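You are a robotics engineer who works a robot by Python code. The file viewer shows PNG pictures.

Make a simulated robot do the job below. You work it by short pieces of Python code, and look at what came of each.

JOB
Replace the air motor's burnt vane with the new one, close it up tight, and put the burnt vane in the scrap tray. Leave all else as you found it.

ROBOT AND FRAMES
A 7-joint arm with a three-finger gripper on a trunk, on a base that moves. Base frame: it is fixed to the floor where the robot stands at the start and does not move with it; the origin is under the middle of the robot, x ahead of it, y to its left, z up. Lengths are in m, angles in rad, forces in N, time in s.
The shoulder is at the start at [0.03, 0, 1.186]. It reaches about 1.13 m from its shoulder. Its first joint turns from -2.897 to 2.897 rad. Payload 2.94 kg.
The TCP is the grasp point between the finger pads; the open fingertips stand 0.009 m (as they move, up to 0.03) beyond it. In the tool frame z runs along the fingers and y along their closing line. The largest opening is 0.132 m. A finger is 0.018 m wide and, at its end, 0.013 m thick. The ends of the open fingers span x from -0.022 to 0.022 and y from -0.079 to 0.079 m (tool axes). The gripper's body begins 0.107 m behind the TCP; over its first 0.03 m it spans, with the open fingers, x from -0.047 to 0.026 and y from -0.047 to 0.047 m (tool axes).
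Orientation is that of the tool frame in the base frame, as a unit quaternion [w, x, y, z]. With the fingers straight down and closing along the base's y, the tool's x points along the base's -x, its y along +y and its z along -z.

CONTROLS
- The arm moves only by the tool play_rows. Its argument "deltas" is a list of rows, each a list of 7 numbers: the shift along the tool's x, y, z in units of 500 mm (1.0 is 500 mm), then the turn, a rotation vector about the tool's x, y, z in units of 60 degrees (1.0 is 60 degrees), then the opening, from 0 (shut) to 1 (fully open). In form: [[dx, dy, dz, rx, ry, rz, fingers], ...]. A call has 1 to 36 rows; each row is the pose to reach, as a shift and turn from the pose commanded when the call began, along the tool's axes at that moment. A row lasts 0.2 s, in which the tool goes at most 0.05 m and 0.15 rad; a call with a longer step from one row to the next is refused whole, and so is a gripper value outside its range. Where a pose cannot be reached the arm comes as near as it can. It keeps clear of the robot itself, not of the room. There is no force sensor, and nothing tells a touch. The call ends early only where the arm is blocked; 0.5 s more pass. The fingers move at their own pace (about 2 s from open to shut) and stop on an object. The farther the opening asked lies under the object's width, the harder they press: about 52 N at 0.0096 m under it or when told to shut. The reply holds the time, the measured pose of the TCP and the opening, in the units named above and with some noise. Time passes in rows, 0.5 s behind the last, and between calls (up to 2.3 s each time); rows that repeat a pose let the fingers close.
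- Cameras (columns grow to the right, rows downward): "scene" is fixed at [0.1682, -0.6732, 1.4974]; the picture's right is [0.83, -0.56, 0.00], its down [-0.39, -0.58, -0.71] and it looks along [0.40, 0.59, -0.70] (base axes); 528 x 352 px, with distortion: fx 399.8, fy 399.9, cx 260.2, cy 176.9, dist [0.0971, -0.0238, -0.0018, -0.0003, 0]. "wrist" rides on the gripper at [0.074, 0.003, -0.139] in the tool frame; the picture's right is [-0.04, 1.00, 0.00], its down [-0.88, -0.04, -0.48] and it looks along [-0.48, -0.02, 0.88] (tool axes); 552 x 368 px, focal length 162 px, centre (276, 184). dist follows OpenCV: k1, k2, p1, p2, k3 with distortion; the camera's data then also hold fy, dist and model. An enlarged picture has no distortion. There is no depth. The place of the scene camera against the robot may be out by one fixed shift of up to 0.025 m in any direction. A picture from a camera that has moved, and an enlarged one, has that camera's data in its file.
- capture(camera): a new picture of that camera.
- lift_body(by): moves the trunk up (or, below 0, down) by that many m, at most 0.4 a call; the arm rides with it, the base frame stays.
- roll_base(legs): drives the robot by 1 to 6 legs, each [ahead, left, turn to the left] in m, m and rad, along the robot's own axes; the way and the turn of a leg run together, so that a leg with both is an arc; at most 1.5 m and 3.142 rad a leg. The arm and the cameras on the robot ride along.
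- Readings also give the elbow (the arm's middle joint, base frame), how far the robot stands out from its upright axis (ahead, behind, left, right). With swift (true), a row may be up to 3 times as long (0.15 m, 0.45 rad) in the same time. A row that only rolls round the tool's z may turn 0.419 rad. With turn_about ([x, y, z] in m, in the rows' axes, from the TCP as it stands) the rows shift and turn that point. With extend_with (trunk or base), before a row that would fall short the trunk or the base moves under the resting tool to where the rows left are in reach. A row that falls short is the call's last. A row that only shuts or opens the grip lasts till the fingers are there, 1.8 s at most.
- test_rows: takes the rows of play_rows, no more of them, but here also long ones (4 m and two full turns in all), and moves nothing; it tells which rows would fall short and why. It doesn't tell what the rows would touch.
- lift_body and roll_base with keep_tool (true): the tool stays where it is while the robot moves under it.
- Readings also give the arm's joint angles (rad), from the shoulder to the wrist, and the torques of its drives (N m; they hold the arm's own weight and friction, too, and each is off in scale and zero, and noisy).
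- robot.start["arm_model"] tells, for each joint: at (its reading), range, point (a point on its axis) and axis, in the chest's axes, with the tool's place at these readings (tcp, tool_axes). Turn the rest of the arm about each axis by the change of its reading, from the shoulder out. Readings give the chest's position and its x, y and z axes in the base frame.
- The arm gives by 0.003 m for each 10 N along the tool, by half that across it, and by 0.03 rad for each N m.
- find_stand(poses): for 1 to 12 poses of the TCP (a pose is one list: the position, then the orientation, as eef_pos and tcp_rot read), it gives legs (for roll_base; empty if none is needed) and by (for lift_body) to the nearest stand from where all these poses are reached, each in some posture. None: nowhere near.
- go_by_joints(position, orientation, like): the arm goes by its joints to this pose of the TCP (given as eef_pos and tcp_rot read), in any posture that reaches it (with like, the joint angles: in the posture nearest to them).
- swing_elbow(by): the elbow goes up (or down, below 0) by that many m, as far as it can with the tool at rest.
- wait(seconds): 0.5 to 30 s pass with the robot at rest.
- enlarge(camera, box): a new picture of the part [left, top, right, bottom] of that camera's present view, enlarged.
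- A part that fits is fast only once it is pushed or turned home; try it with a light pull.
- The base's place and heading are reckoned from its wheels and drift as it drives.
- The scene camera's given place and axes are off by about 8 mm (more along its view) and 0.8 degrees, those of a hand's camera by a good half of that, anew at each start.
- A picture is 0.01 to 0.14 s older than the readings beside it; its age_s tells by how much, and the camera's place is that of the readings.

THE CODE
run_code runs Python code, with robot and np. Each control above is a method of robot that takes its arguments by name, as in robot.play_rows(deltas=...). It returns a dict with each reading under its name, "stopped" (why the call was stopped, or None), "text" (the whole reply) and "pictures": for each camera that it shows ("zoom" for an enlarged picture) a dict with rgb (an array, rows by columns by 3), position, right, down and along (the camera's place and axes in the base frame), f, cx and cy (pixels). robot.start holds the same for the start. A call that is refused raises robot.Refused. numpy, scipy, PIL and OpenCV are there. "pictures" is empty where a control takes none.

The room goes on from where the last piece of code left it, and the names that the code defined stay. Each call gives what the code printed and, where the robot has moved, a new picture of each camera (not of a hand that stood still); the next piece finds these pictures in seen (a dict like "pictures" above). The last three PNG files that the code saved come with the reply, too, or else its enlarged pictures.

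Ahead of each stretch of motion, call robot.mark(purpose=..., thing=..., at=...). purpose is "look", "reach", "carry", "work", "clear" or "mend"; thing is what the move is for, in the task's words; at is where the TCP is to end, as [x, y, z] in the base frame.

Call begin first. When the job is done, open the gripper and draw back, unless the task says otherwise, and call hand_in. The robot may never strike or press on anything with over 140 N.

Request:
begin()

```text
The code runs in /workdir/runs/start0.
time_s: 0.0
eef_pos: [0.2461, -0.4332, 0.9962]
tcp_rot: [-0.001, 0.0, 1.0, 0.001]
gripper_width: 0.132
joint angles: [1.11, 0.087, 0.572, 1.801, 0.0, 0.679, -1.11]
joint torques: [0.58, -19.59, -18.84, -11.83, 0.02, 0.21, 0.26]
elbow: [0.1113, -0.173, 1.5583]
trunk travel left (down, up): [-0.25, 0.29]
robot x, y, heading: [-0.0001, -0.0004, 0.001]
stands out: [0.307, 0.27, 0.27, 0.522]
chest position: [0.0021, -0.0035, 1.1848]
chest axes: [[1.0, 0.0, -0.002], [0.0, 1.0, 0.0022], [0.002, -0.0022, 1.0]]
at 0 s; pictures: scene, wrist
```

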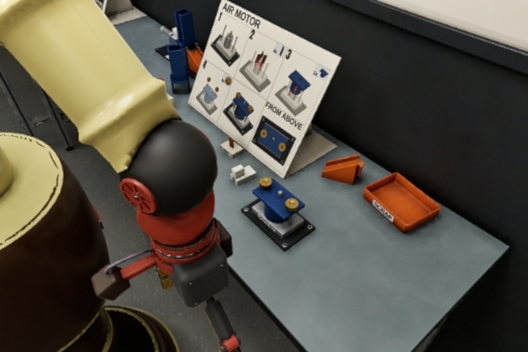

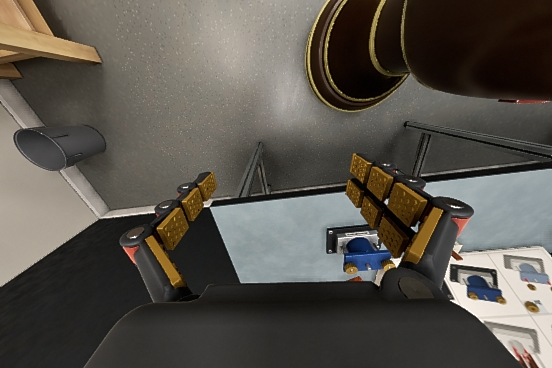

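```python
import json
print({k:(v if k not in('pictures','text') else None) for k,v in robot.start.items()})
for k,p in robot.start['pictures'].items():
    print(k,{a:b for a,b in p.items() if a!='rgb'})
from PIL import Image
def save(p,name,scale=1):
    im=Image.fromarray(p['rgb'].astype(np.uint8))
    if scale!=1: im=im.resize((int(im.width*scale),int(im.height*scale)),Image.LANCZOS)
    im.save(name)
r=robot.enlarge(camera='scene',box=[180,0,350,180]); p=r['pictures']['zoom'];print(p['rgb'].shape,{a:b for a,b in p.items() if a!='rgb'}); save(p,'card.png',2)
r=robot.enlarge(camera='scene',box=[215,135,335,255]); p=r['pictures']['zoom']; save(p,'motor.png',2)
r=robot.enlarge(camera='scene',box=[310,135,450,245]); p=r['pictures']['zoom']; save(p,'tray.png',2)
```

```text
{'stopped': None, 'text': None, 'time_s': 0.0, 'eef_pos': [0.2461, -0.4332, 0.9962], 'tcp_rot': [-0.001, 0.0, 1.0, 0.001], 'gripper_width': 0.132, 'joint angles': [1.11, 0.087, 0.572, 1.801, 0.0, 0.679, -1.11], 'joint torques': [0.58, -19.59, -18.84, -11.83, 0.02, 0.21, 0.26], 'elbow': [0.1113, -0.173, 1.5583], 'trunk travel left (down, up)': [-0.25, 0.29], 'robot x, y, heading': [-0.0001, -0.0004, 0.001], 'stands out': [0.307, 0.27, 0.27, 0.522], 'chest position': [0.0021, -0.0035, 1.1848], 'chest axes': [[1.0, 0.0, -0.002], [0.0, 1.0, 0.0022], [0.002, -0.0022, 1.0]], 'pictures': None, 'arm_model': {'at': [1.11003, 0.08692, 0.57247, 1.80205, 0.00052, 0.67858, -1.11055], 'range': [[-2.86234, 2.86234], [-1.46608, 2.05949], [-0.45379, 1.65806], [0.03491, 2.56563], [-2.86234, 2.86234], [-2.00713, 2.00713], [-3.00197, 3.00197]], 'point': [[0.0279, 0.0022, -0.1769], [0.0276, 0.0026, 0.0011], [0.0358, -0.0143, 0.2239], [0.111, -0.1661, 0.3757], [0.1624, -0.2696, 0.2994], [0.2414, -0.4282, 0.0817], [0.2416,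 -0.4285, 0.0117]], 'axis': [[0.002, -0.0022, -1.0], [0.8957, 0.4446, 0.0008], [0.8957, 0.4446, 0.0008], [0.8957, 0.4446, 0.0008], [0.2812, -0.565, -0.7757], [0.8959, 0.4442, 0.0012], [0.003, -0.0034, -1.0]], 'slides': [False, False, False, False, False, False, False], 'tcp': [0.2422, -0.4292, -0.1863], 'tool_axes': [[-1.0, 0.0, -0.003], [0.0, 1.0, -0.0034], [0.003, -0.0034, -1.0]]}}
scene {'position': array([ 0.1682, -0.6732,  1.4974]), 'right': array([ 0.83  , -0.5578,  0.    ]), 'down': array([-0.3917, -0.5829, -0.7119]), 'along': array([ 0.3971,  0.5909, -0.7023]), 'f': 399.8, 'cx': 260.2, 'cy': 176.9, 'fy': 399.9, 'dist': array([ 0.0971, -0.0238, -0.0018, -0.0003,  0.    ]), 'model': 'radial', 'age_s': 0.093}
wrist {'position': array([ 0.1735, -0.4299,  1.1324]), 'right': array([4.370e-02, 9.991e-01, 1.000e-04]), 'down': array([ 0.8789, -0.0385,  0.4754]), 'along': array([ 0.475 , -0.0207, -0.8797]), 'f': 161.8, 'cx': 276.0, 'cy': 184.0, 'age_s': 0.09}
(354, 528, 3) {'position': array([ 0.1682, -0.6732,  1.4974]), 'right': array([ 0.83  , -0.5578,  0.    ]), 'down': array([-0.3917, -0.5829, -0.7119]), 'along': array([ 0.3971,  0.5909, -0.7023]), 'f': 802.1, 'cx': 254.4, 'cy': 347.9, 'age_s': 0.093}
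at 0 s; pictures: card.png, motor.png, tray.png
```

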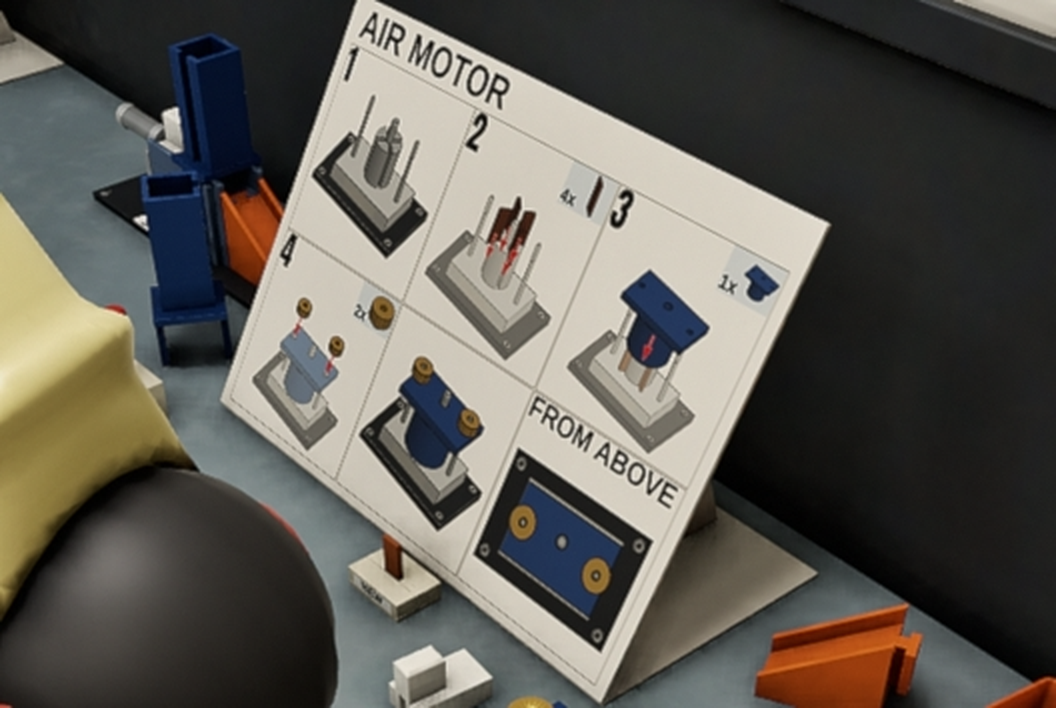

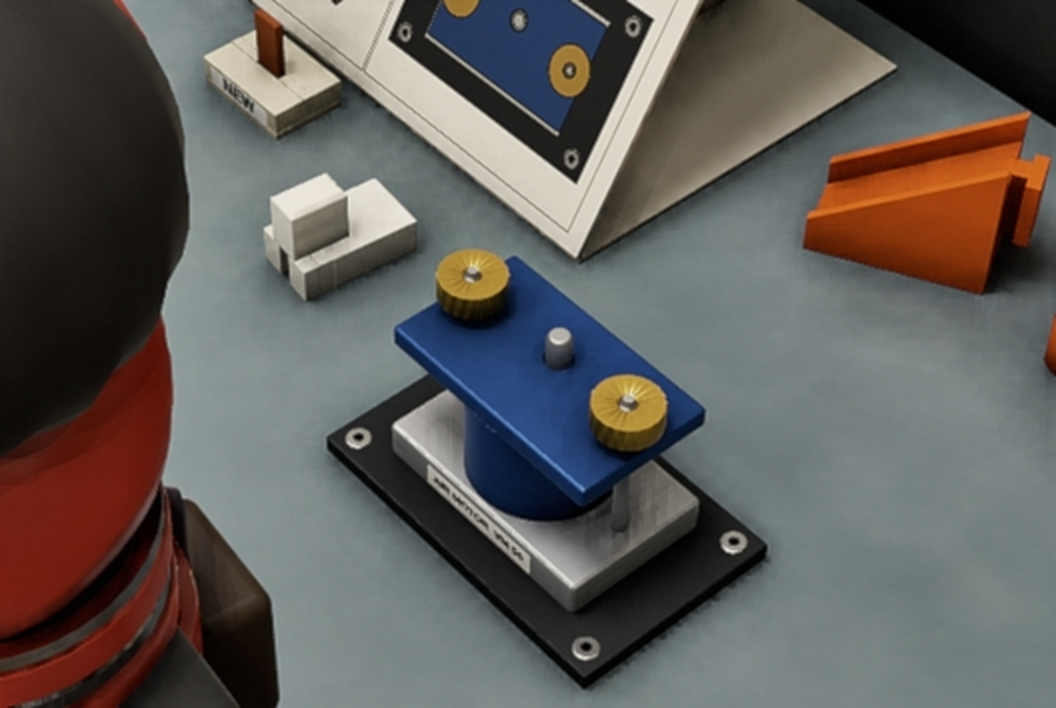

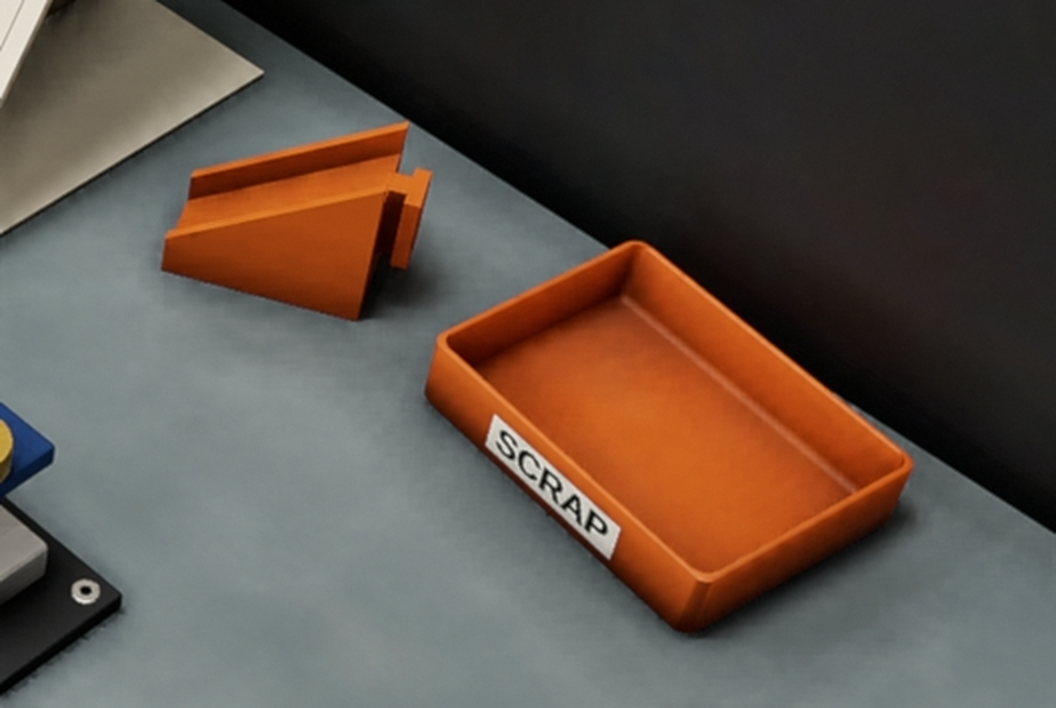

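```python
def zoom(cam,box,name=None,scale=2):
    r=robot.enlarge(camera=cam,box=box); p=r['pictures']['zoom']
    if name: save(p,name,scale)
    return p
z1=zoom('scene',[205,15,285,85],'c1.png')
z2=zoom('scene',[235,45,325,120],'c2.png')
z3=zoom('scene',[190,70,270,140],'c3.png')
```

```text
at 0 s; pictures: c1.png, c2.png, c3.png
```

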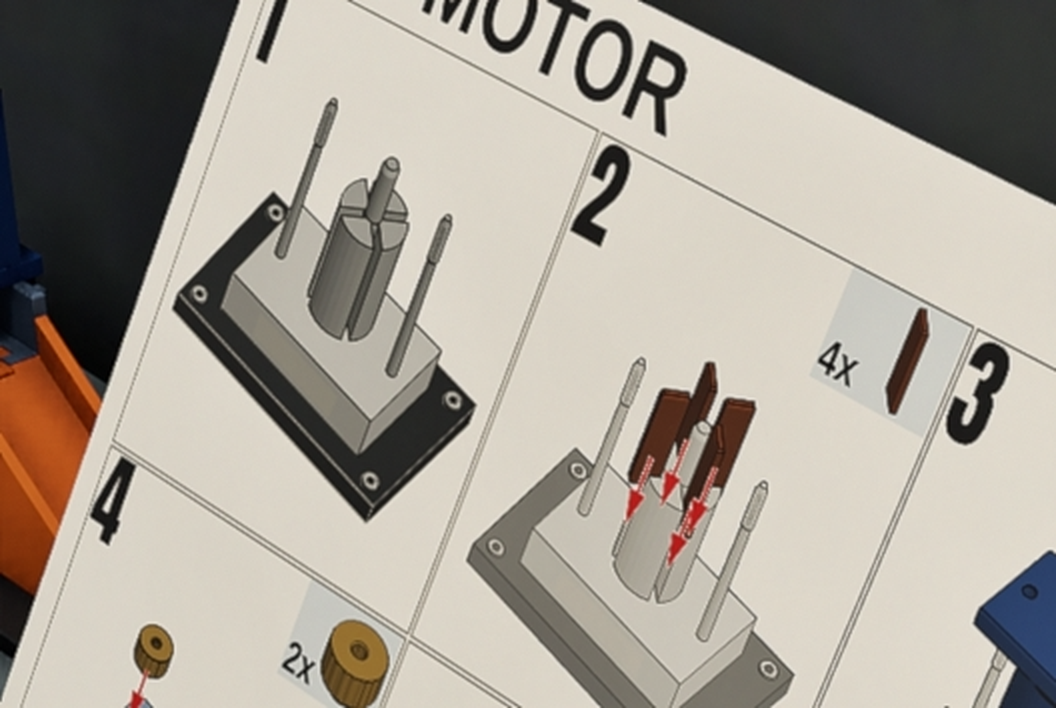

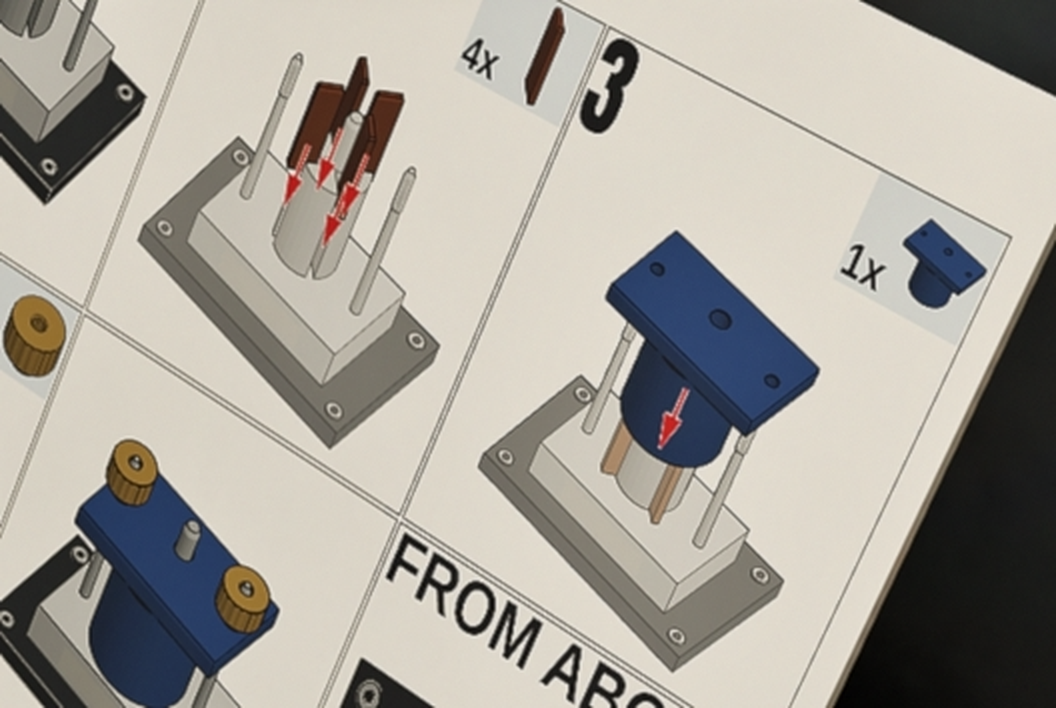

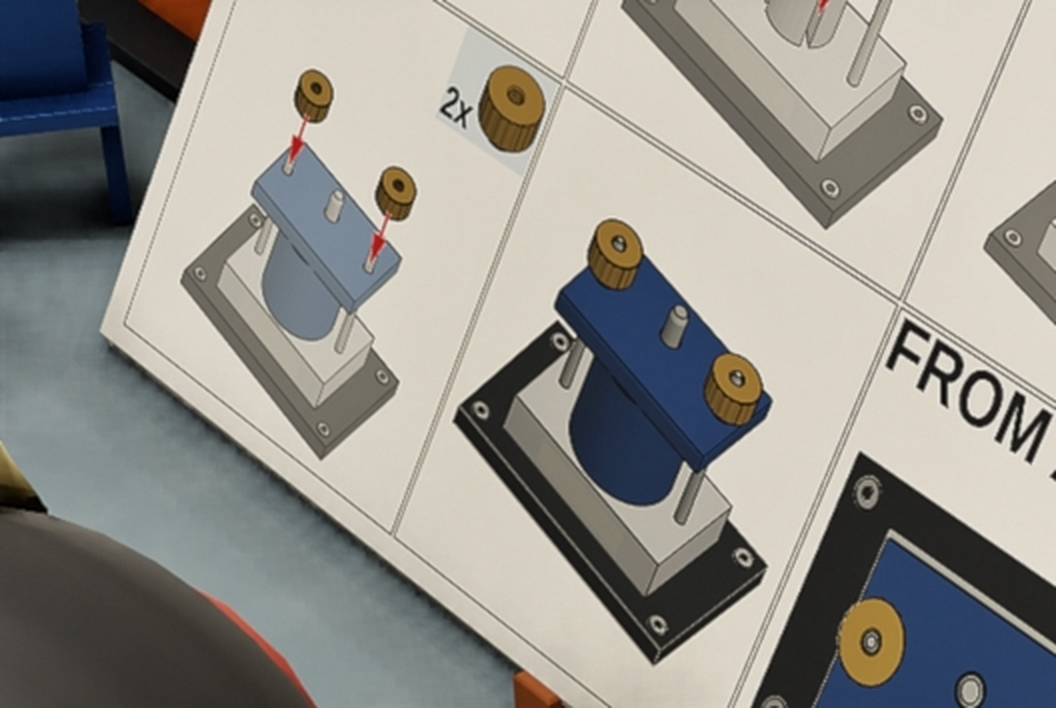

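```python
zm=zoom('scene',[234,168,322,256],'m1.png')
zv=zoom('scene',[205,125,265,165],'m2.png')
zw=zoom('wrist',[310,210,430,290],'m3.png')
print({a:b for a,b in zm.items() if a!='rgb'},{a:b for a,b in zv.items() if a!='rgb'},{a:b for a,b in zw.items() if a!='rgb'},zw['rgb'].shape)
```

```text
{'position': array([ 0.1682, -0.6732,  1.4974]), 'right': array([ 0.83  , -0.5578,  0.    ]), 'down': array([-0.3917, -0.5829, -0.7119]), 'along': array([ 0.3971,  0.5909, -0.7023]), 'f': 1612.7, 'cx': 192.3, 'cy': 36.0, 'age_s': 0.093} {'position': array([ 0.1682, -0.6732,  1.4974]), 'right': array([ 0.83  , -0.5578,  0.    ]), 'down': array([-0.3917, -0.5829, -0.7119]), 'along': array([ 0.3971,  0.5909, -0.7023]), 'f': 3524.2, 'cx': 485.4, 'cy': 457.3, 'age_s': 0.093} {'position': array([ 0.1735, -0.4299,  1.1324]), 'right': array([4.370e-02, 9.991e-01, 1.000e-04]), 'down': array([ 0.8789, -0.0385,  0.4754]), 'along': array([ 0.475 , -0.0207, -0.8797]), 'f': 744.4, 'cx': -156.4, 'cy': -119.6, 'age_s': 0.09} (368, 552, 3)
at 0 s; pictures: m1.png, m2.png, m3.png
```

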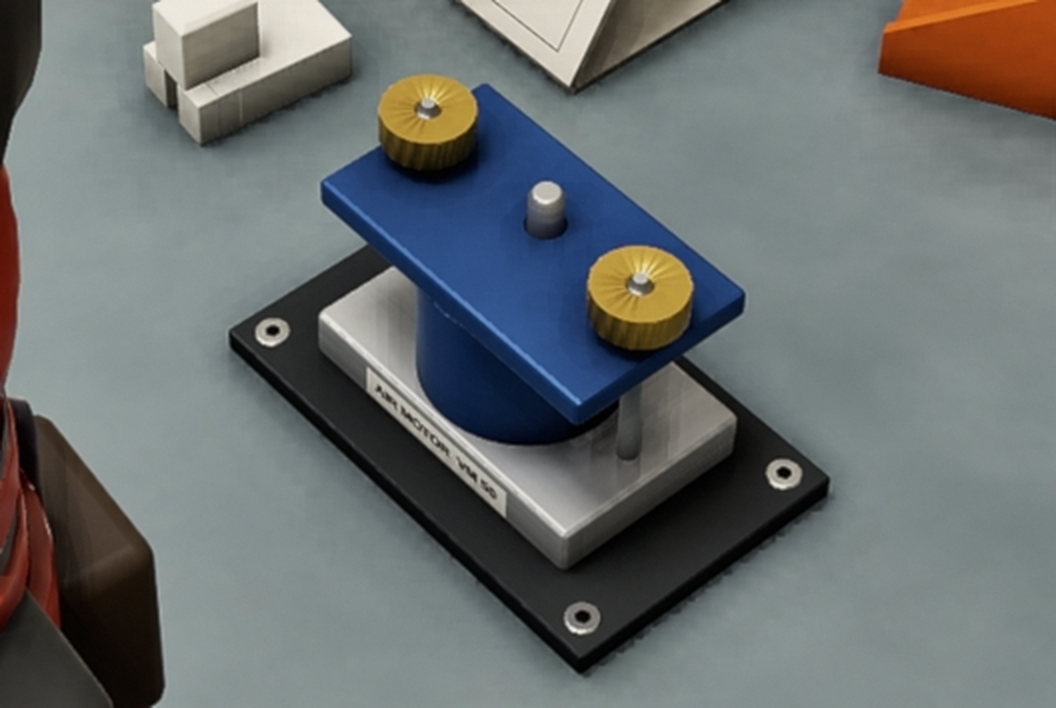

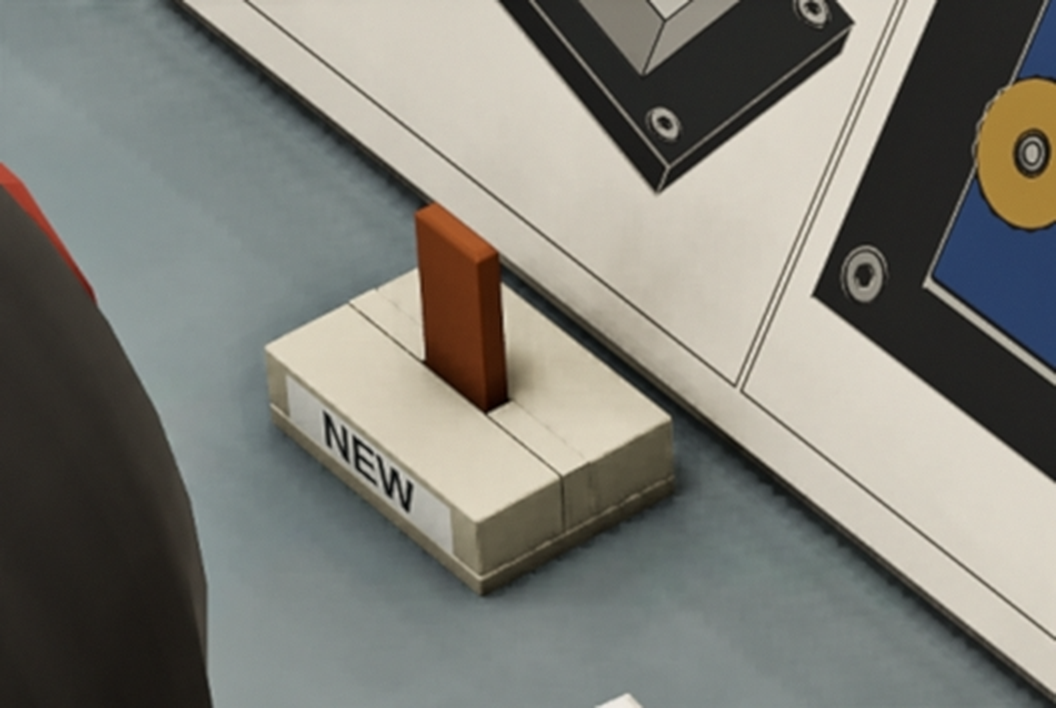

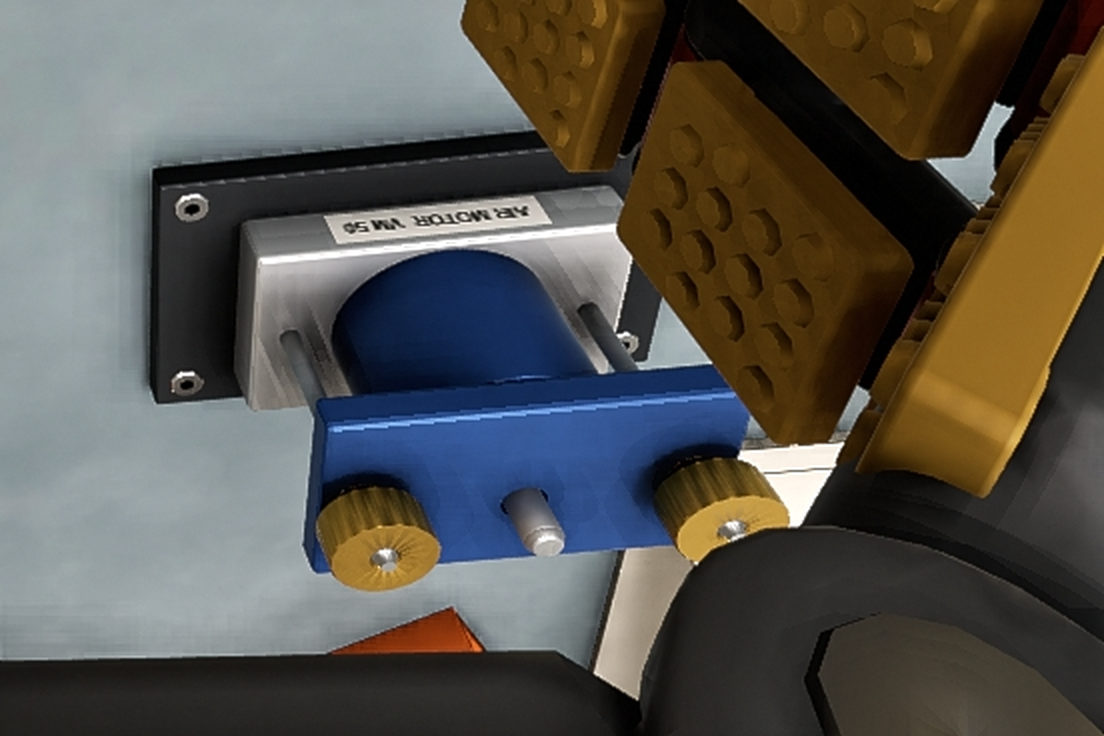

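```python
from scipy.spatial.transform import Rotation as Rot
np.set_printoptions(precision=4,suppress=True,linewidth=160)
def ray(p,u,v,s=1):
    u=(u+0.5)/s-0.5; v=(v+0.5)/s-0.5
    d=p['along']+p['right']*(u-p['cx'])/p['f']+p['down']*(v-p['cy'])/p.get('fy',p['f'])
    return np.array(p['position']),d/np.linalg.norm(d)
def tri(*rays):
    A=np.zeros((3,3));b=np.zeros(3)
    for o,d in rays:
        M=np.eye(3)-np.outer(d,d);A+=M;b+=M@o
    x=np.linalg.solve(A,b)
    return x,[round(float(np.linalg.norm(np.cross(x-o,d))),4) for o,d in rays]
def atz(r,z):
    o,d=r; return o+d*(z-o[2])/d[2]
def proj(p,X,s=1):
    d=np.array(X)-p['position']; z=d@p['along']
    u=p['cx']+p['f']*(d@p['right'])/z; v=p['cy']+p['f']*(d@p['down'])/z
    return np.array([(u+.5)*s-.5,(v+.5)*s-.5])
pairs={'studR':((641,279),(388,561)),'studL':((427,104),(735,532)),'shaft':((546,192),(546,543)),'scr--':((581,617),(191,208)),'scr+-':((783,472),(186,383)),
'plate--':((578,406),(329,428)),'plate+-':((743,293),(315,573)),'alu--':((566,536),(259,261)),'blk--bot':((582,674),(153,168)),'studRbot':((629,456),(290,338))}
for k,(a,b) in pairs.items():
    print(k,*tri(ray(zm,*a,2),ray(zw,*b,2)))
```

```text
studR [ 0.5066 -0.2809  0.9184] [0.0017, 0.0017]
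studL [ 0.497  -0.2051  0.9199] [0.002, 0.002]
shaft [ 0.5065 -0.2429  0.9152] [0.0019, 0.0019]
scr-- [ 0.4722 -0.3081  0.8409] [0.0009, 0.0009]
scr+- [ 0.5427 -0.3005  0.8398] [0.0014, 0.0014]
plate-- [ 0.4786 -0.2941  0.9038] [0.0011, 0.0011]
plate+- [ 0.5331 -0.2884  0.9039] [0.0015, 0.0015]
alu-- [ 0.4771 -0.2943  0.8551] [0.0008, 0.0008]
blk--bot [ 0.4669 -0.3163  0.831 ] [0.0006, 0.0006]
studRbot [ 0.5049 -0.283   0.856 ] [0.0004, 0.0004]
at 0 s; pictures: none, as the robot has not moved
```

```python
zt=0.831
za=zoom('scene',[180,0,350,180]); zb=zoom('scene',[215,135,335,255]); zc=zoom('scene',[310,135,450,245])
def P(p,u,v,z=zt): return atz(ray(p,u,v,2),z)
print('holder',P(zv,483,596),P(zv,273,418),P(zv,675,490))
print('card bottom',P(za,222,402),P(za,603,703),'foot',P(za,817,572))
print('white thing',P(zb,305,300),P(zb,416,248),P(zb,267,260))
print('orange thing',P(zc,163,268),P(zc,358,320))
print('tray',P(zc,428,398),P(zc,690,632),P(zc,897,512))
for z in (0.85,0.86,0.87): print(z,P(zc,440,338,z),P(zc,706,582,z),P(zc,912,464,z),P(zc,636,240,z))
s0=robot.start['pictures']['scene']
import cv2
def rayS(u,v,p=None):
    p=p or s0
    K=np.array([[p['f'],0,p['cx']],[0,p['fy'],p['cy']],[0,0,1]])
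    x,y=cv2.undistortPoints(np.array([[[u,v]]],float),K,p['dist'])[0,0]
    d=p['along']+p['right']*x+p['down']*y
    return p['position'],d/np.linalg.norm(d)
for uv in [(509,247),(415,350),(232,268),(300,350),(370,160)]: print(uv,atz(rayS(*uv),zt))
# vane
for z in (0.845,0.85): print('vane base',P(zv,426,360,z),P(zv,487,411,z),P(zv,509,400,z))
for z in (0.88,0.885,0.89): print('vane top',P(zv,416,212,z),P(zv,479,263,z),P(zv,499,252,z))
for z in (0.845,0.85): print('holder top',P(zv,478,523,z),P(zv,266,348,z),P(zv,671,418,z))
for z in (1.0,1.03,1.06): print('card top',P(za,830,224,z))
zoom('scene',[80,230,260,352],'g1.png')
zoom('wrist',[100,130,300,320],'g2.png')
zoom('wrist',[320,130,500,300],'g3.png');
```

```text
holder [ 0.5236 -0.0209  0.831 ] [0.5182 0.0292 0.831 ] [ 0.5581 -0.0168  0.831 ]
card bottom [0.5416 0.2567 0.831 ] [ 0.5877 -0.148   0.831 ] foot [ 0.7723 -0.1284  0.831 ]
white thing [ 0.4844 -0.1069  0.831 ] [ 0.5365 -0.107   0.831 ] [ 0.4834 -0.0795  0.831 ]
orange thing [ 0.6665 -0.193   0.831 ] [ 0.7075 -0.2527  0.831 ]
tray [ 0.7014 -0.2945  0.831 ] [ 0.699  -0.4158  0.831 ] [ 0.7952 -0.42    0.831 ]
0.85 [ 0.7097 -0.287   0.85  ] [ 0.7033 -0.4123  0.85  ] [ 0.7984 -0.4164  0.85  ] [ 0.8034 -0.2908  0.85  ]
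0.86 [ 0.7014 -0.293   0.86  ] [ 0.6951 -0.4164  0.86  ] [ 0.7886 -0.4204  0.86  ] [ 0.7936 -0.2967  0.86  ]
0.87 [ 0.693  -0.2989  0.87  ] [ 0.6868 -0.4204  0.87  ] [ 0.7789 -0.4243  0.87  ] [ 0.7838 -0.3027  0.87  ]
(509, 247) [ 0.8401 -0.5472  0.831 ]
(415, 350) [ 0.5302 -0.5838  0.831 ]
(232, 268) [ 0.3611 -0.2891  0.831 ]
(300, 350) [ 0.3746 -0.4826  0.831 ]
(370, 160) [ 0.8022 -0.2142  0.831 ]
vane base [0.5354 0.0132 0.845 ] [ 0.5369 -0.0012  0.845 ] [ 0.5407 -0.0009  0.845 ]
vane base [0.5326 0.008  0.85  ] [ 0.534  -0.0064  0.85  ] [ 0.5378 -0.0061  0.85  ]
vane top [0.5308 0.0045 0.88  ] [ 0.5323 -0.0099  0.88  ] [ 0.5359 -0.0094  0.88  ]
vane top [ 0.5279 -0.0009  0.885 ] [ 0.5294 -0.0152  0.885 ] [ 0.5329 -0.0147  0.885 ]
vane top [ 0.525  -0.0064  0.89  ] [ 0.5264 -0.0206  0.89  ] [ 0.5299 -0.0201  0.89  ]
holder top [ 0.5234 -0.0211  0.845 ] [0.5177 0.0283 0.845 ] [ 0.5577 -0.0171  0.845 ]
holder top [ 0.5207 -0.0261  0.85  ] [0.515 0.023 0.85 ] [ 0.5548 -0.0221  0.85  ]
card top [ 0.853 -0.016  1.   ]
card top [ 0.8117 -0.0556  1.03  ]
card top [ 0.7704 -0.0953  1.06  ]
at 0 s; pictures: g1.png, g2.png, g3.png
```

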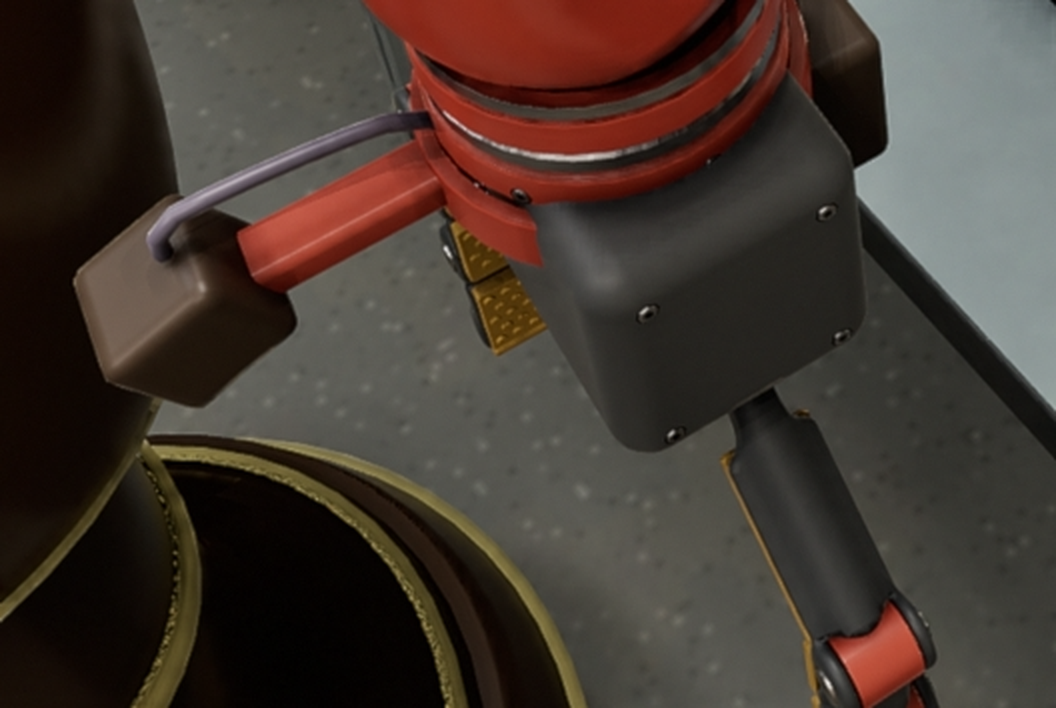

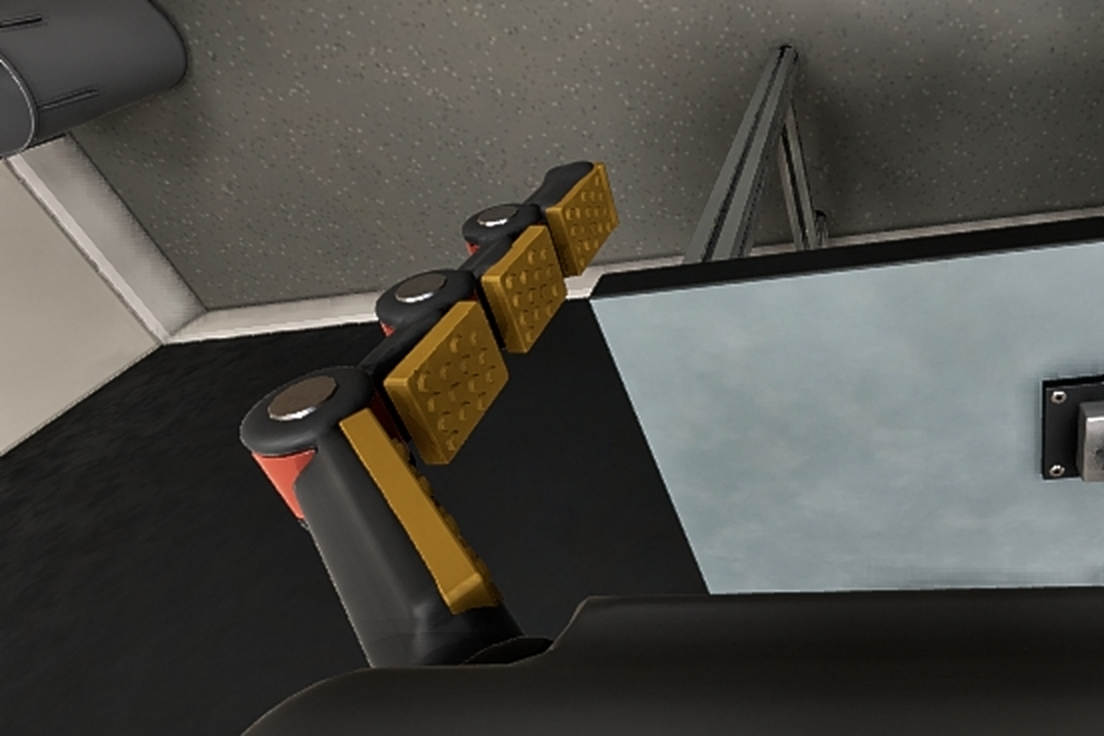

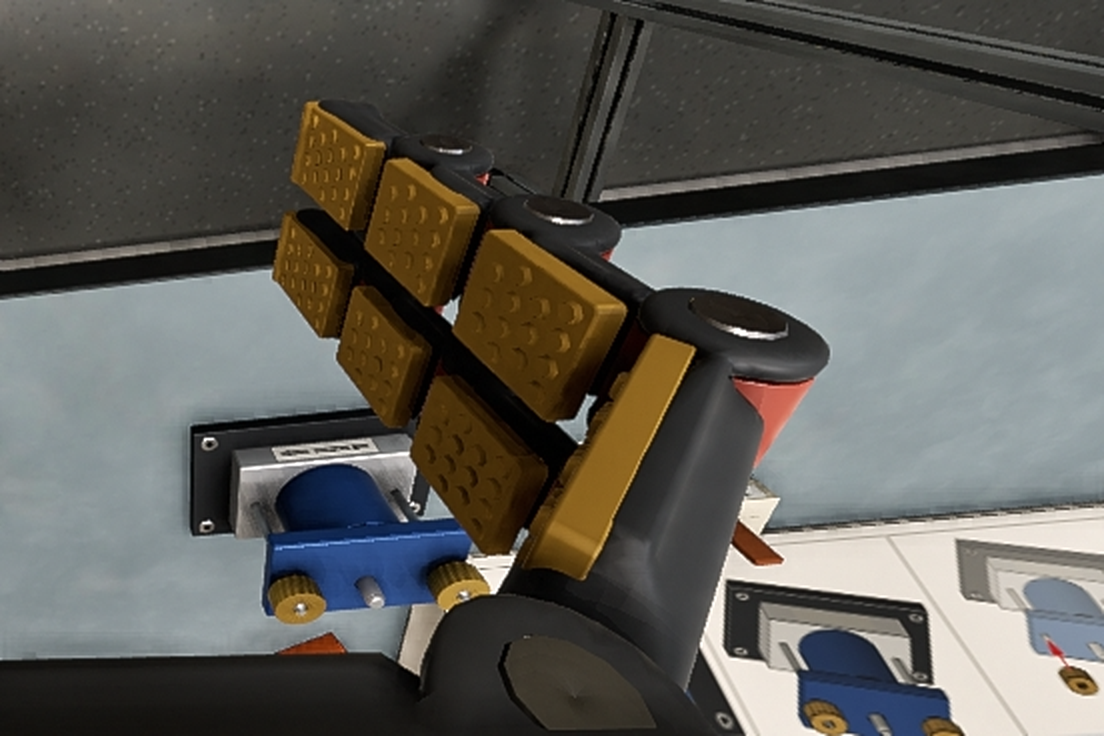

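```python
import time
t0=time.time()
for i in range(5):
    r=robot.capture(camera='wrist'); p=r['pictures']['wrist']
    print(r.get('eef_pos'),r.get('tcp_rot'),r.get('gripper_width'),r.get('joint angles'),r.get('joint torques'),p['position'],p['along'])
print(time.time()-t0, r.keys()); print(r['text'])
r=robot.enlarge(camera='wrist',box=[300,200,392,261.3]); print(r['text'], r.keys())
```

```text
None None None None None [ 0.1735 -0.4299  1.1324] [ 0.475  -0.0207 -0.8797]
None None None None None [ 0.1735 -0.4299  1.1324] [ 0.475  -0.0207 -0.8797]
None None None None None [ 0.1735 -0.4299  1.1324] [ 0.475  -0.0207 -0.8797]
None None None None None [ 0.1735 -0.4299  1.1324] [ 0.475  -0.0207 -0.8797]
None None None None None [ 0.1735 -0.4299  1.1324] [ 0.475  -0.0207 -0.8797]
2.560995578765869 dict_keys(['stopped', 'text', 'taken', 'pictures'])
taken
6.00 times; it has an f, cx and cy of its own dict_keys(['stopped', 'text', '6.00 times; it has an f, cx and cy of its own', 'pictures'])
at 0 s; pictures: 022_zoom.png
```

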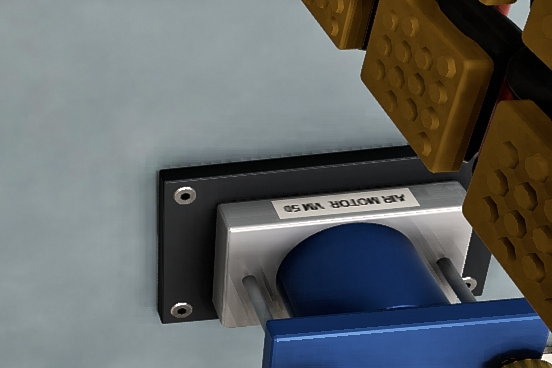

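```python
from scipy.spatial.transform import Slerp
R0=np.array([[-1,0,0],[0,1,0],[0,0,-1.]])
def Rz(a): return Rot.from_rotvec([0,0,a]).as_matrix()
def Rdown(psi): return Rz(psi)@R0
def q2R(q): return Rot.from_quat([q[1],q[2],q[3],q[0]]).as_matrix()
def R2q(R): x,y,z,w=Rot.from_matrix(R).as_quat(); return [w,x,y,z]
def yaw_of(R,near=0):
    M=R@R0.T; a=np.arctan2(M[1,0]-M[0,1],M[0,0]+M[1,1]); return near+(a-near+np.pi)%(2*np.pi)-np.pi
class S: pass
S.p=np.array(robot.start['eef_pos']); S.R=q2R(robot.start['tcp_rot']); S.psi=0.0; S.g=0.132; S.last=robot.start; S.log=[]
def rows_from(poses):
    rows=[]
    for p,R,g in poses:
        d=S.R.T@(np.array(p)-S.p)/0.5
        rv=Rot.from_matrix(S.R.T@R).as_rotvec()
        rows.append([*d,*rv,min(1,max(0,g/0.132))])
    # unwrap rotation vectors
    prev=np.zeros(3)
    for r in rows:
        rv=np.array(r[3:6]); n=np.linalg.norm(rv)
        if n>1e-9:
            c=[rv*(1+k*2*np.pi/n) for k in (-2,-1,0,1)]
            rv=min(c,key=lambda v:np.linalg.norm(v-prev))
        prev=rv; r[3:6]=list(rv/(np.pi/3))
    return [[float(x) for x in r] for r in rows]
def report(r):
    pm=np.array(r['eef_pos']); Rm=q2R(r['tcp_rot'])
    print('t',r['time_s'],'pos',pm,'err mm',np.round((pm-S.p)*1000,1),'rot err(base) mrad',np.round(Rot.from_matrix(Rm@S.R.T).as_rotvec()*1000,1),'psi %.3f'%S.psi,'w',r['gripper_width'],'stopped',r['stopped'])
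    print('   q',r['joint angles'],'tau',r['joint torques'])
def play(poses,**kw):
    rows=rows_from(poses)
    r=robot.play_rows(deltas=rows,**kw)
    for p,R,g in poses: S.psi=yaw_of(R,S.psi)
    S.p=np.array(poses[-1][0],float); S.R=poses[-1][1]; S.g=poses[-1][2]; S.last=r
    S.log.append((S.p.copy(),S.R.copy(),S.g,{k:v for k,v in r.items() if k!='pictures'}))
    report(r)
    if r['stopped']: print(r['text'])
    return r
def path(wps,v=0.04,w=0.14,ease=True,nmin=1):
    """wps: list of (pos,psi,g); straight-down tool; returns poses, one per row"""
    pts=[np.array([*S.p,S.psi,S.g])]+[np.array([*p,a,g]) for p,a,g in wps]
    c=[0]
    for a,b in zip(pts,pts[1:]): c.append(c[-1]+max(np.linalg.norm(b[:3]-a[:3])/v,abs(b[3]-a[3])/w,1e-6))
    T=c[-1]; pts=np.array(pts)
    if ease and T>1.5:
        n=max(int(np.ceil(T+1)),nmin); sp=np.ones(n); sp[0]=0.5; sp[-1]=0.5
    else:
        n=max(int(np.ceil(T-1e-9)),nmin); sp=np.ones(n)
    s=np.cumsum(sp)/sp.sum()*T
    out=[]
    for t in s:
        x=np.array([np.interp(t,c,pts[:,k]) for k in range(5)])
        out.append((x[:3],Rdown(x[3]),x[4]))
    return out
ps=path([([0.465,-0.29,1.02],-0.9,0.06)],v=0.042)
print(len(ps), robot.test_rows(deltas=rows_from(ps))['text'])
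robot.mark(purpose='reach',thing='near thumb nut of the air motor',at=[0.506,-0.281,0.935])
r=play(ps)
p=r['pictures']['wrist'];Rm=q2R(r['tcp_rot'])
print(Rm.T@(p['position']-r['eef_pos']),Rm.T@p['right'],Rm.T@p['along'])
p=robot.start['pictures']['wrist'];Rm=q2R(robot.start['tcp_rot'])
print(Rm.T@(p['position']-robot.start['eef_pos']),Rm.T@p['right'],Rm.T@p['along'])
```

```text
8 every row is in reach
t 2.8 pos [ 0.4655 -0.288   1.0215] err mm [0.5 2.  1.5] rot err(base) mrad [-1.8  0.9 -2.3] psi -0.900 w 0.0601 stopped None
   q [0.586, 0.133, 0.525, 1.712, -0.002, 0.768, 0.314] tau [0.36, -21.96, -19.98, -12.87, 0.07, 0.22, 0.26]
Traceback (most recent call last):
  File "code7", line 60, in <module>
    p=r['pictures']['wrist'];Rm=q2R(r['tcp_rot'])
      ~~~~~~~~~~~~~^^^^^^^^^
KeyError: 'wrist'
at 3 s; pictures: scene, wrist
```

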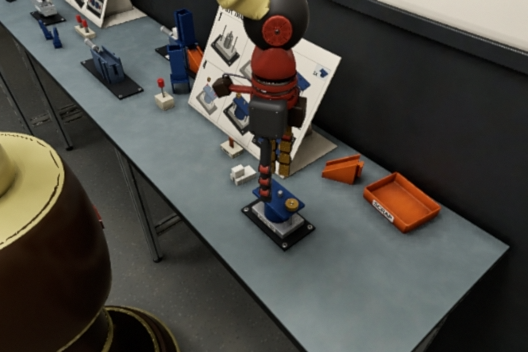

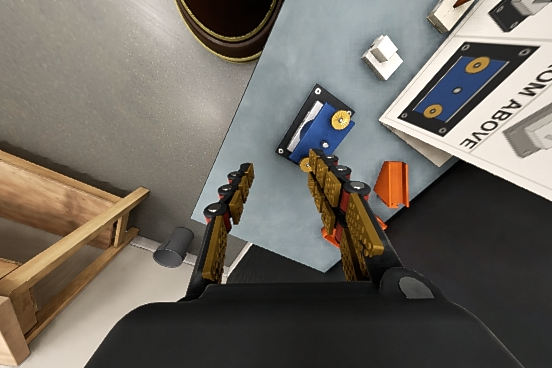

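```python
def camtool(p,r):
    Rm=q2R(r['tcp_rot']); return Rm.T@(p['position']-r['eef_pos']),Rm.T@p['right'],Rm.T@p['along']
p=seen['wrist']
print(camtool(p,S.last)); print(camtool(robot.start['pictures']['wrist'],robot.start))
print('vs cmd',S.R.T@(p['position']-S.p),S.R.T@p['right'],S.R.T@p['along'])
V={}
def snap(cam,box,name,scale=2):
    p=zoom(cam,box,name+'.png',scale); p['cmd']=(S.p.copy(),S.R.copy()); p['read']={k:v for k,v in S.last.items() if k!='pictures'}; p['cam']=cam; p['scale']=scale; V[name]=p; return p
snap('wrist',[245,78,395,178],'w1')
snap('scene',[225,130,335,215],'s1')
snap('wrist',[210,135,350,228],'w1f');
```

```text
(array([ 0.0739,  0.0024, -0.1383]), array([-0.0402,  0.9992,  0.0001]), array([-0.4749, -0.0191,  0.8799]))
(array([ 0.0729,  0.0036, -0.136 ]), array([-0.0437,  0.9991,  0.0018]), array([-0.4768, -0.0225,  0.8787]))
vs cmd [ 0.0752  0.0044 -0.1397] [-0.0424  0.9991  0.0019] [-0.4756 -0.0218  0.8794]
at 3 s; pictures: w1.png, s1.png, w1f.png
```

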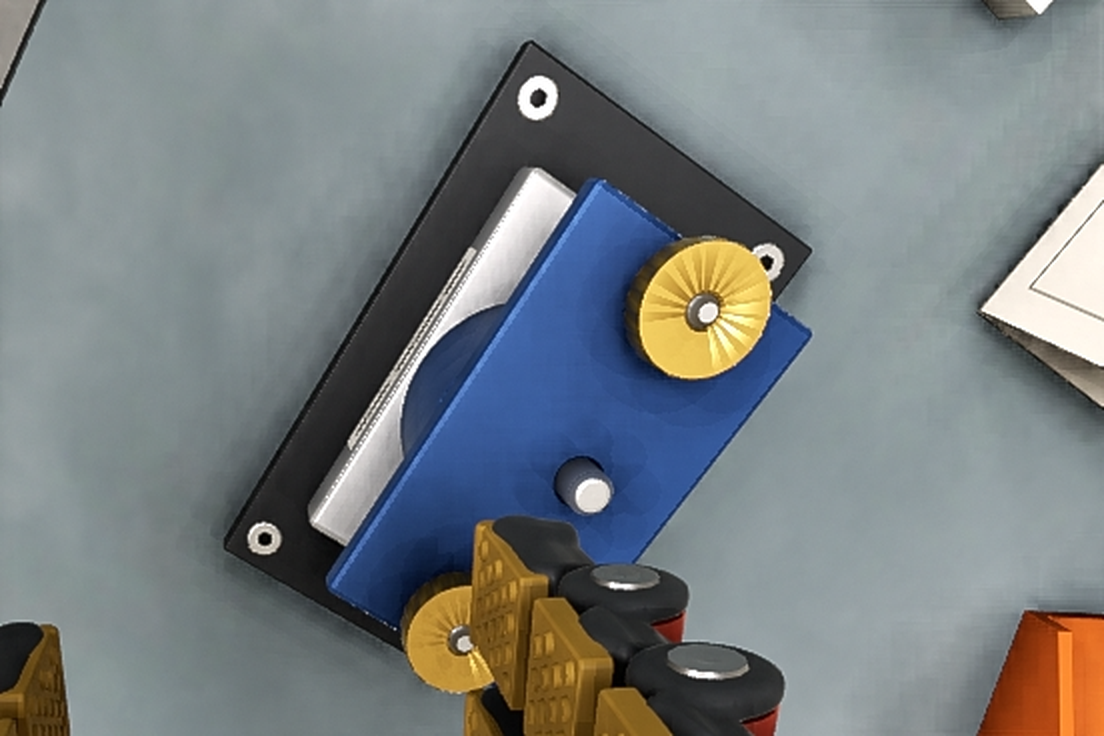

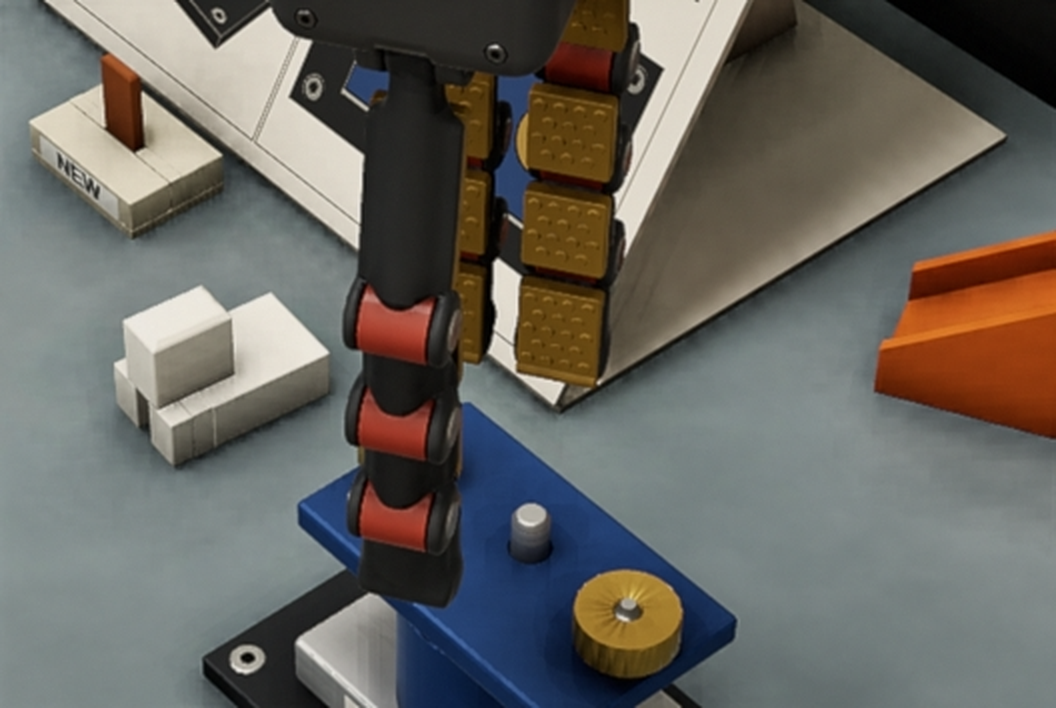

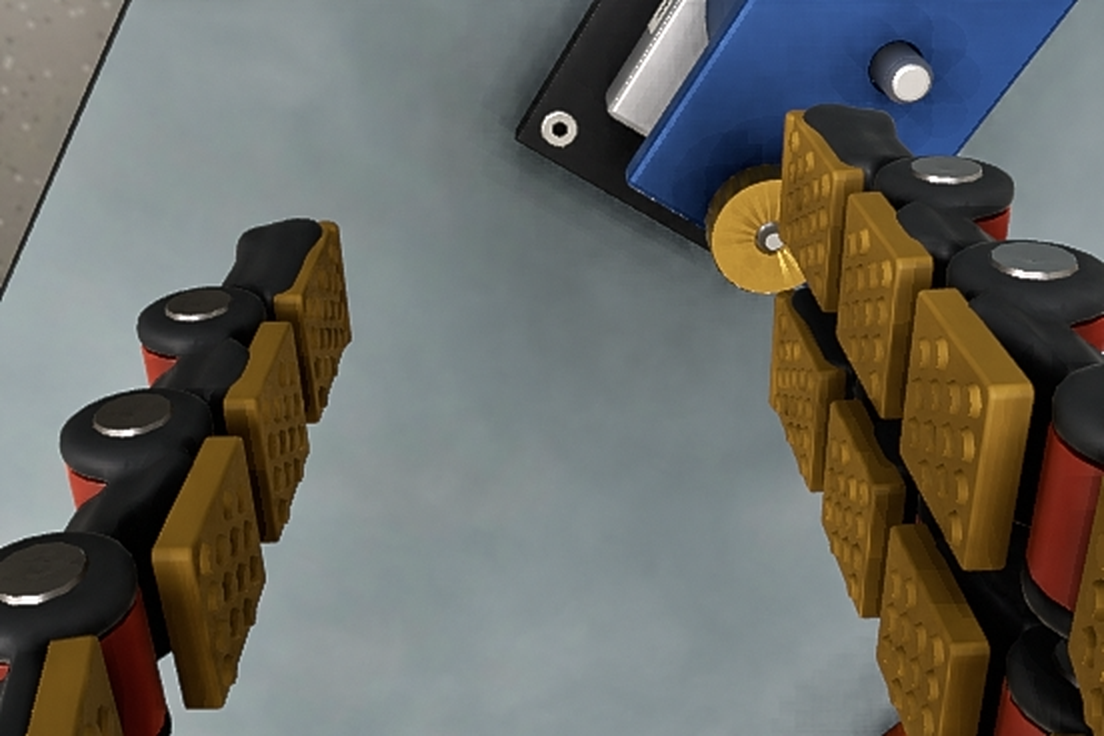

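```python
zm['cam']='scene';zm['scale']=2;V['s0']=zm
zw['cam']='wrist';zw['scale']=2;zw['cmd']=(np.array(robot.start['eef_pos']),q2R(robot.start['tcp_rot']));zw['read']={k:v for k,v in robot.start.items() if k!='pictures'};V['w0']=zw
OBS={'s0':{'studR':(641,279),'studL':(427,104),'shaft':(546,192),'scr--':(581,617),'scr+-':(783,472),'scr-+':(272,331)},
'w0':{'studR':(388,561),'studL':(735,532),'shaft':(546,543),'scr--':(191,208),'scr+-':(186,383),'scr++':(627,343)},
'w1':{'studR':(464,641),'studL':(707,313),'shaft':(592,495),'scr--':(264,538),'scr-+':(538,97),'scr++':(766,261)}}
def T(k,views=None):
    return tri(*[ray(V[v],*OBS[v][k],V[v]['scale']) for v in (views or OBS) if k in OBS[v]])
for k in ['studR','studL','shaft','scr--','scr-+','scr++']: print(k,*T(k))
ps=path([([0.497,-0.285,0.995],-2.2,0.045)],v=0.042)
r=play(ps)
def around(cam,X,half,name,scale=2):
    p=robot.capture(camera=cam)['pictures'][cam]
    u,v=proj(p,X); H,W=p['rgb'].shape[:2]; hv=half*H/W
    u=min(max(u,half),W-half); v=min(max(v,hv),H-hv)
    return snap(cam,[u-half,v-hv,u+half,v+hv],name,scale)
around('wrist',[0.503,-0.243,0.88],90,'w2');
```

```text
studR [ 0.5162 -0.2764  0.9122] [0.0055, 0.0019, 0.0051]
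studL [ 0.5086 -0.1973  0.9116] [0.0066, 0.0015, 0.0059]
shaft [ 0.5176 -0.2365  0.9075] [0.0062, 0.0019, 0.0055]
scr-- [ 0.4834 -0.3027  0.8292] [0.0057, 0.0015, 0.005]
scr-+ [ 0.4723 -0.175   0.8236] [0.0057, 0.0057]
scr++ [ 0.5484 -0.1688  0.8261] [0.002, 0.002]
t 6.4 pos [ 0.4966 -0.285   0.996 ] err mm [-0.4  0.   1. ] rot err(base) mrad [ 2.7 -0.9  0.9] psi -2.200 w 0.0452 stopped None
   q [0.552, 0.211, 0.534, 1.646, 0.003, 0.745, 1.646] tau [1.24, -23.62, -20.6, -12.31, -0.05, -0.03, 0.26]
at 6 s; pictures: scene, wrist, w2.png
```

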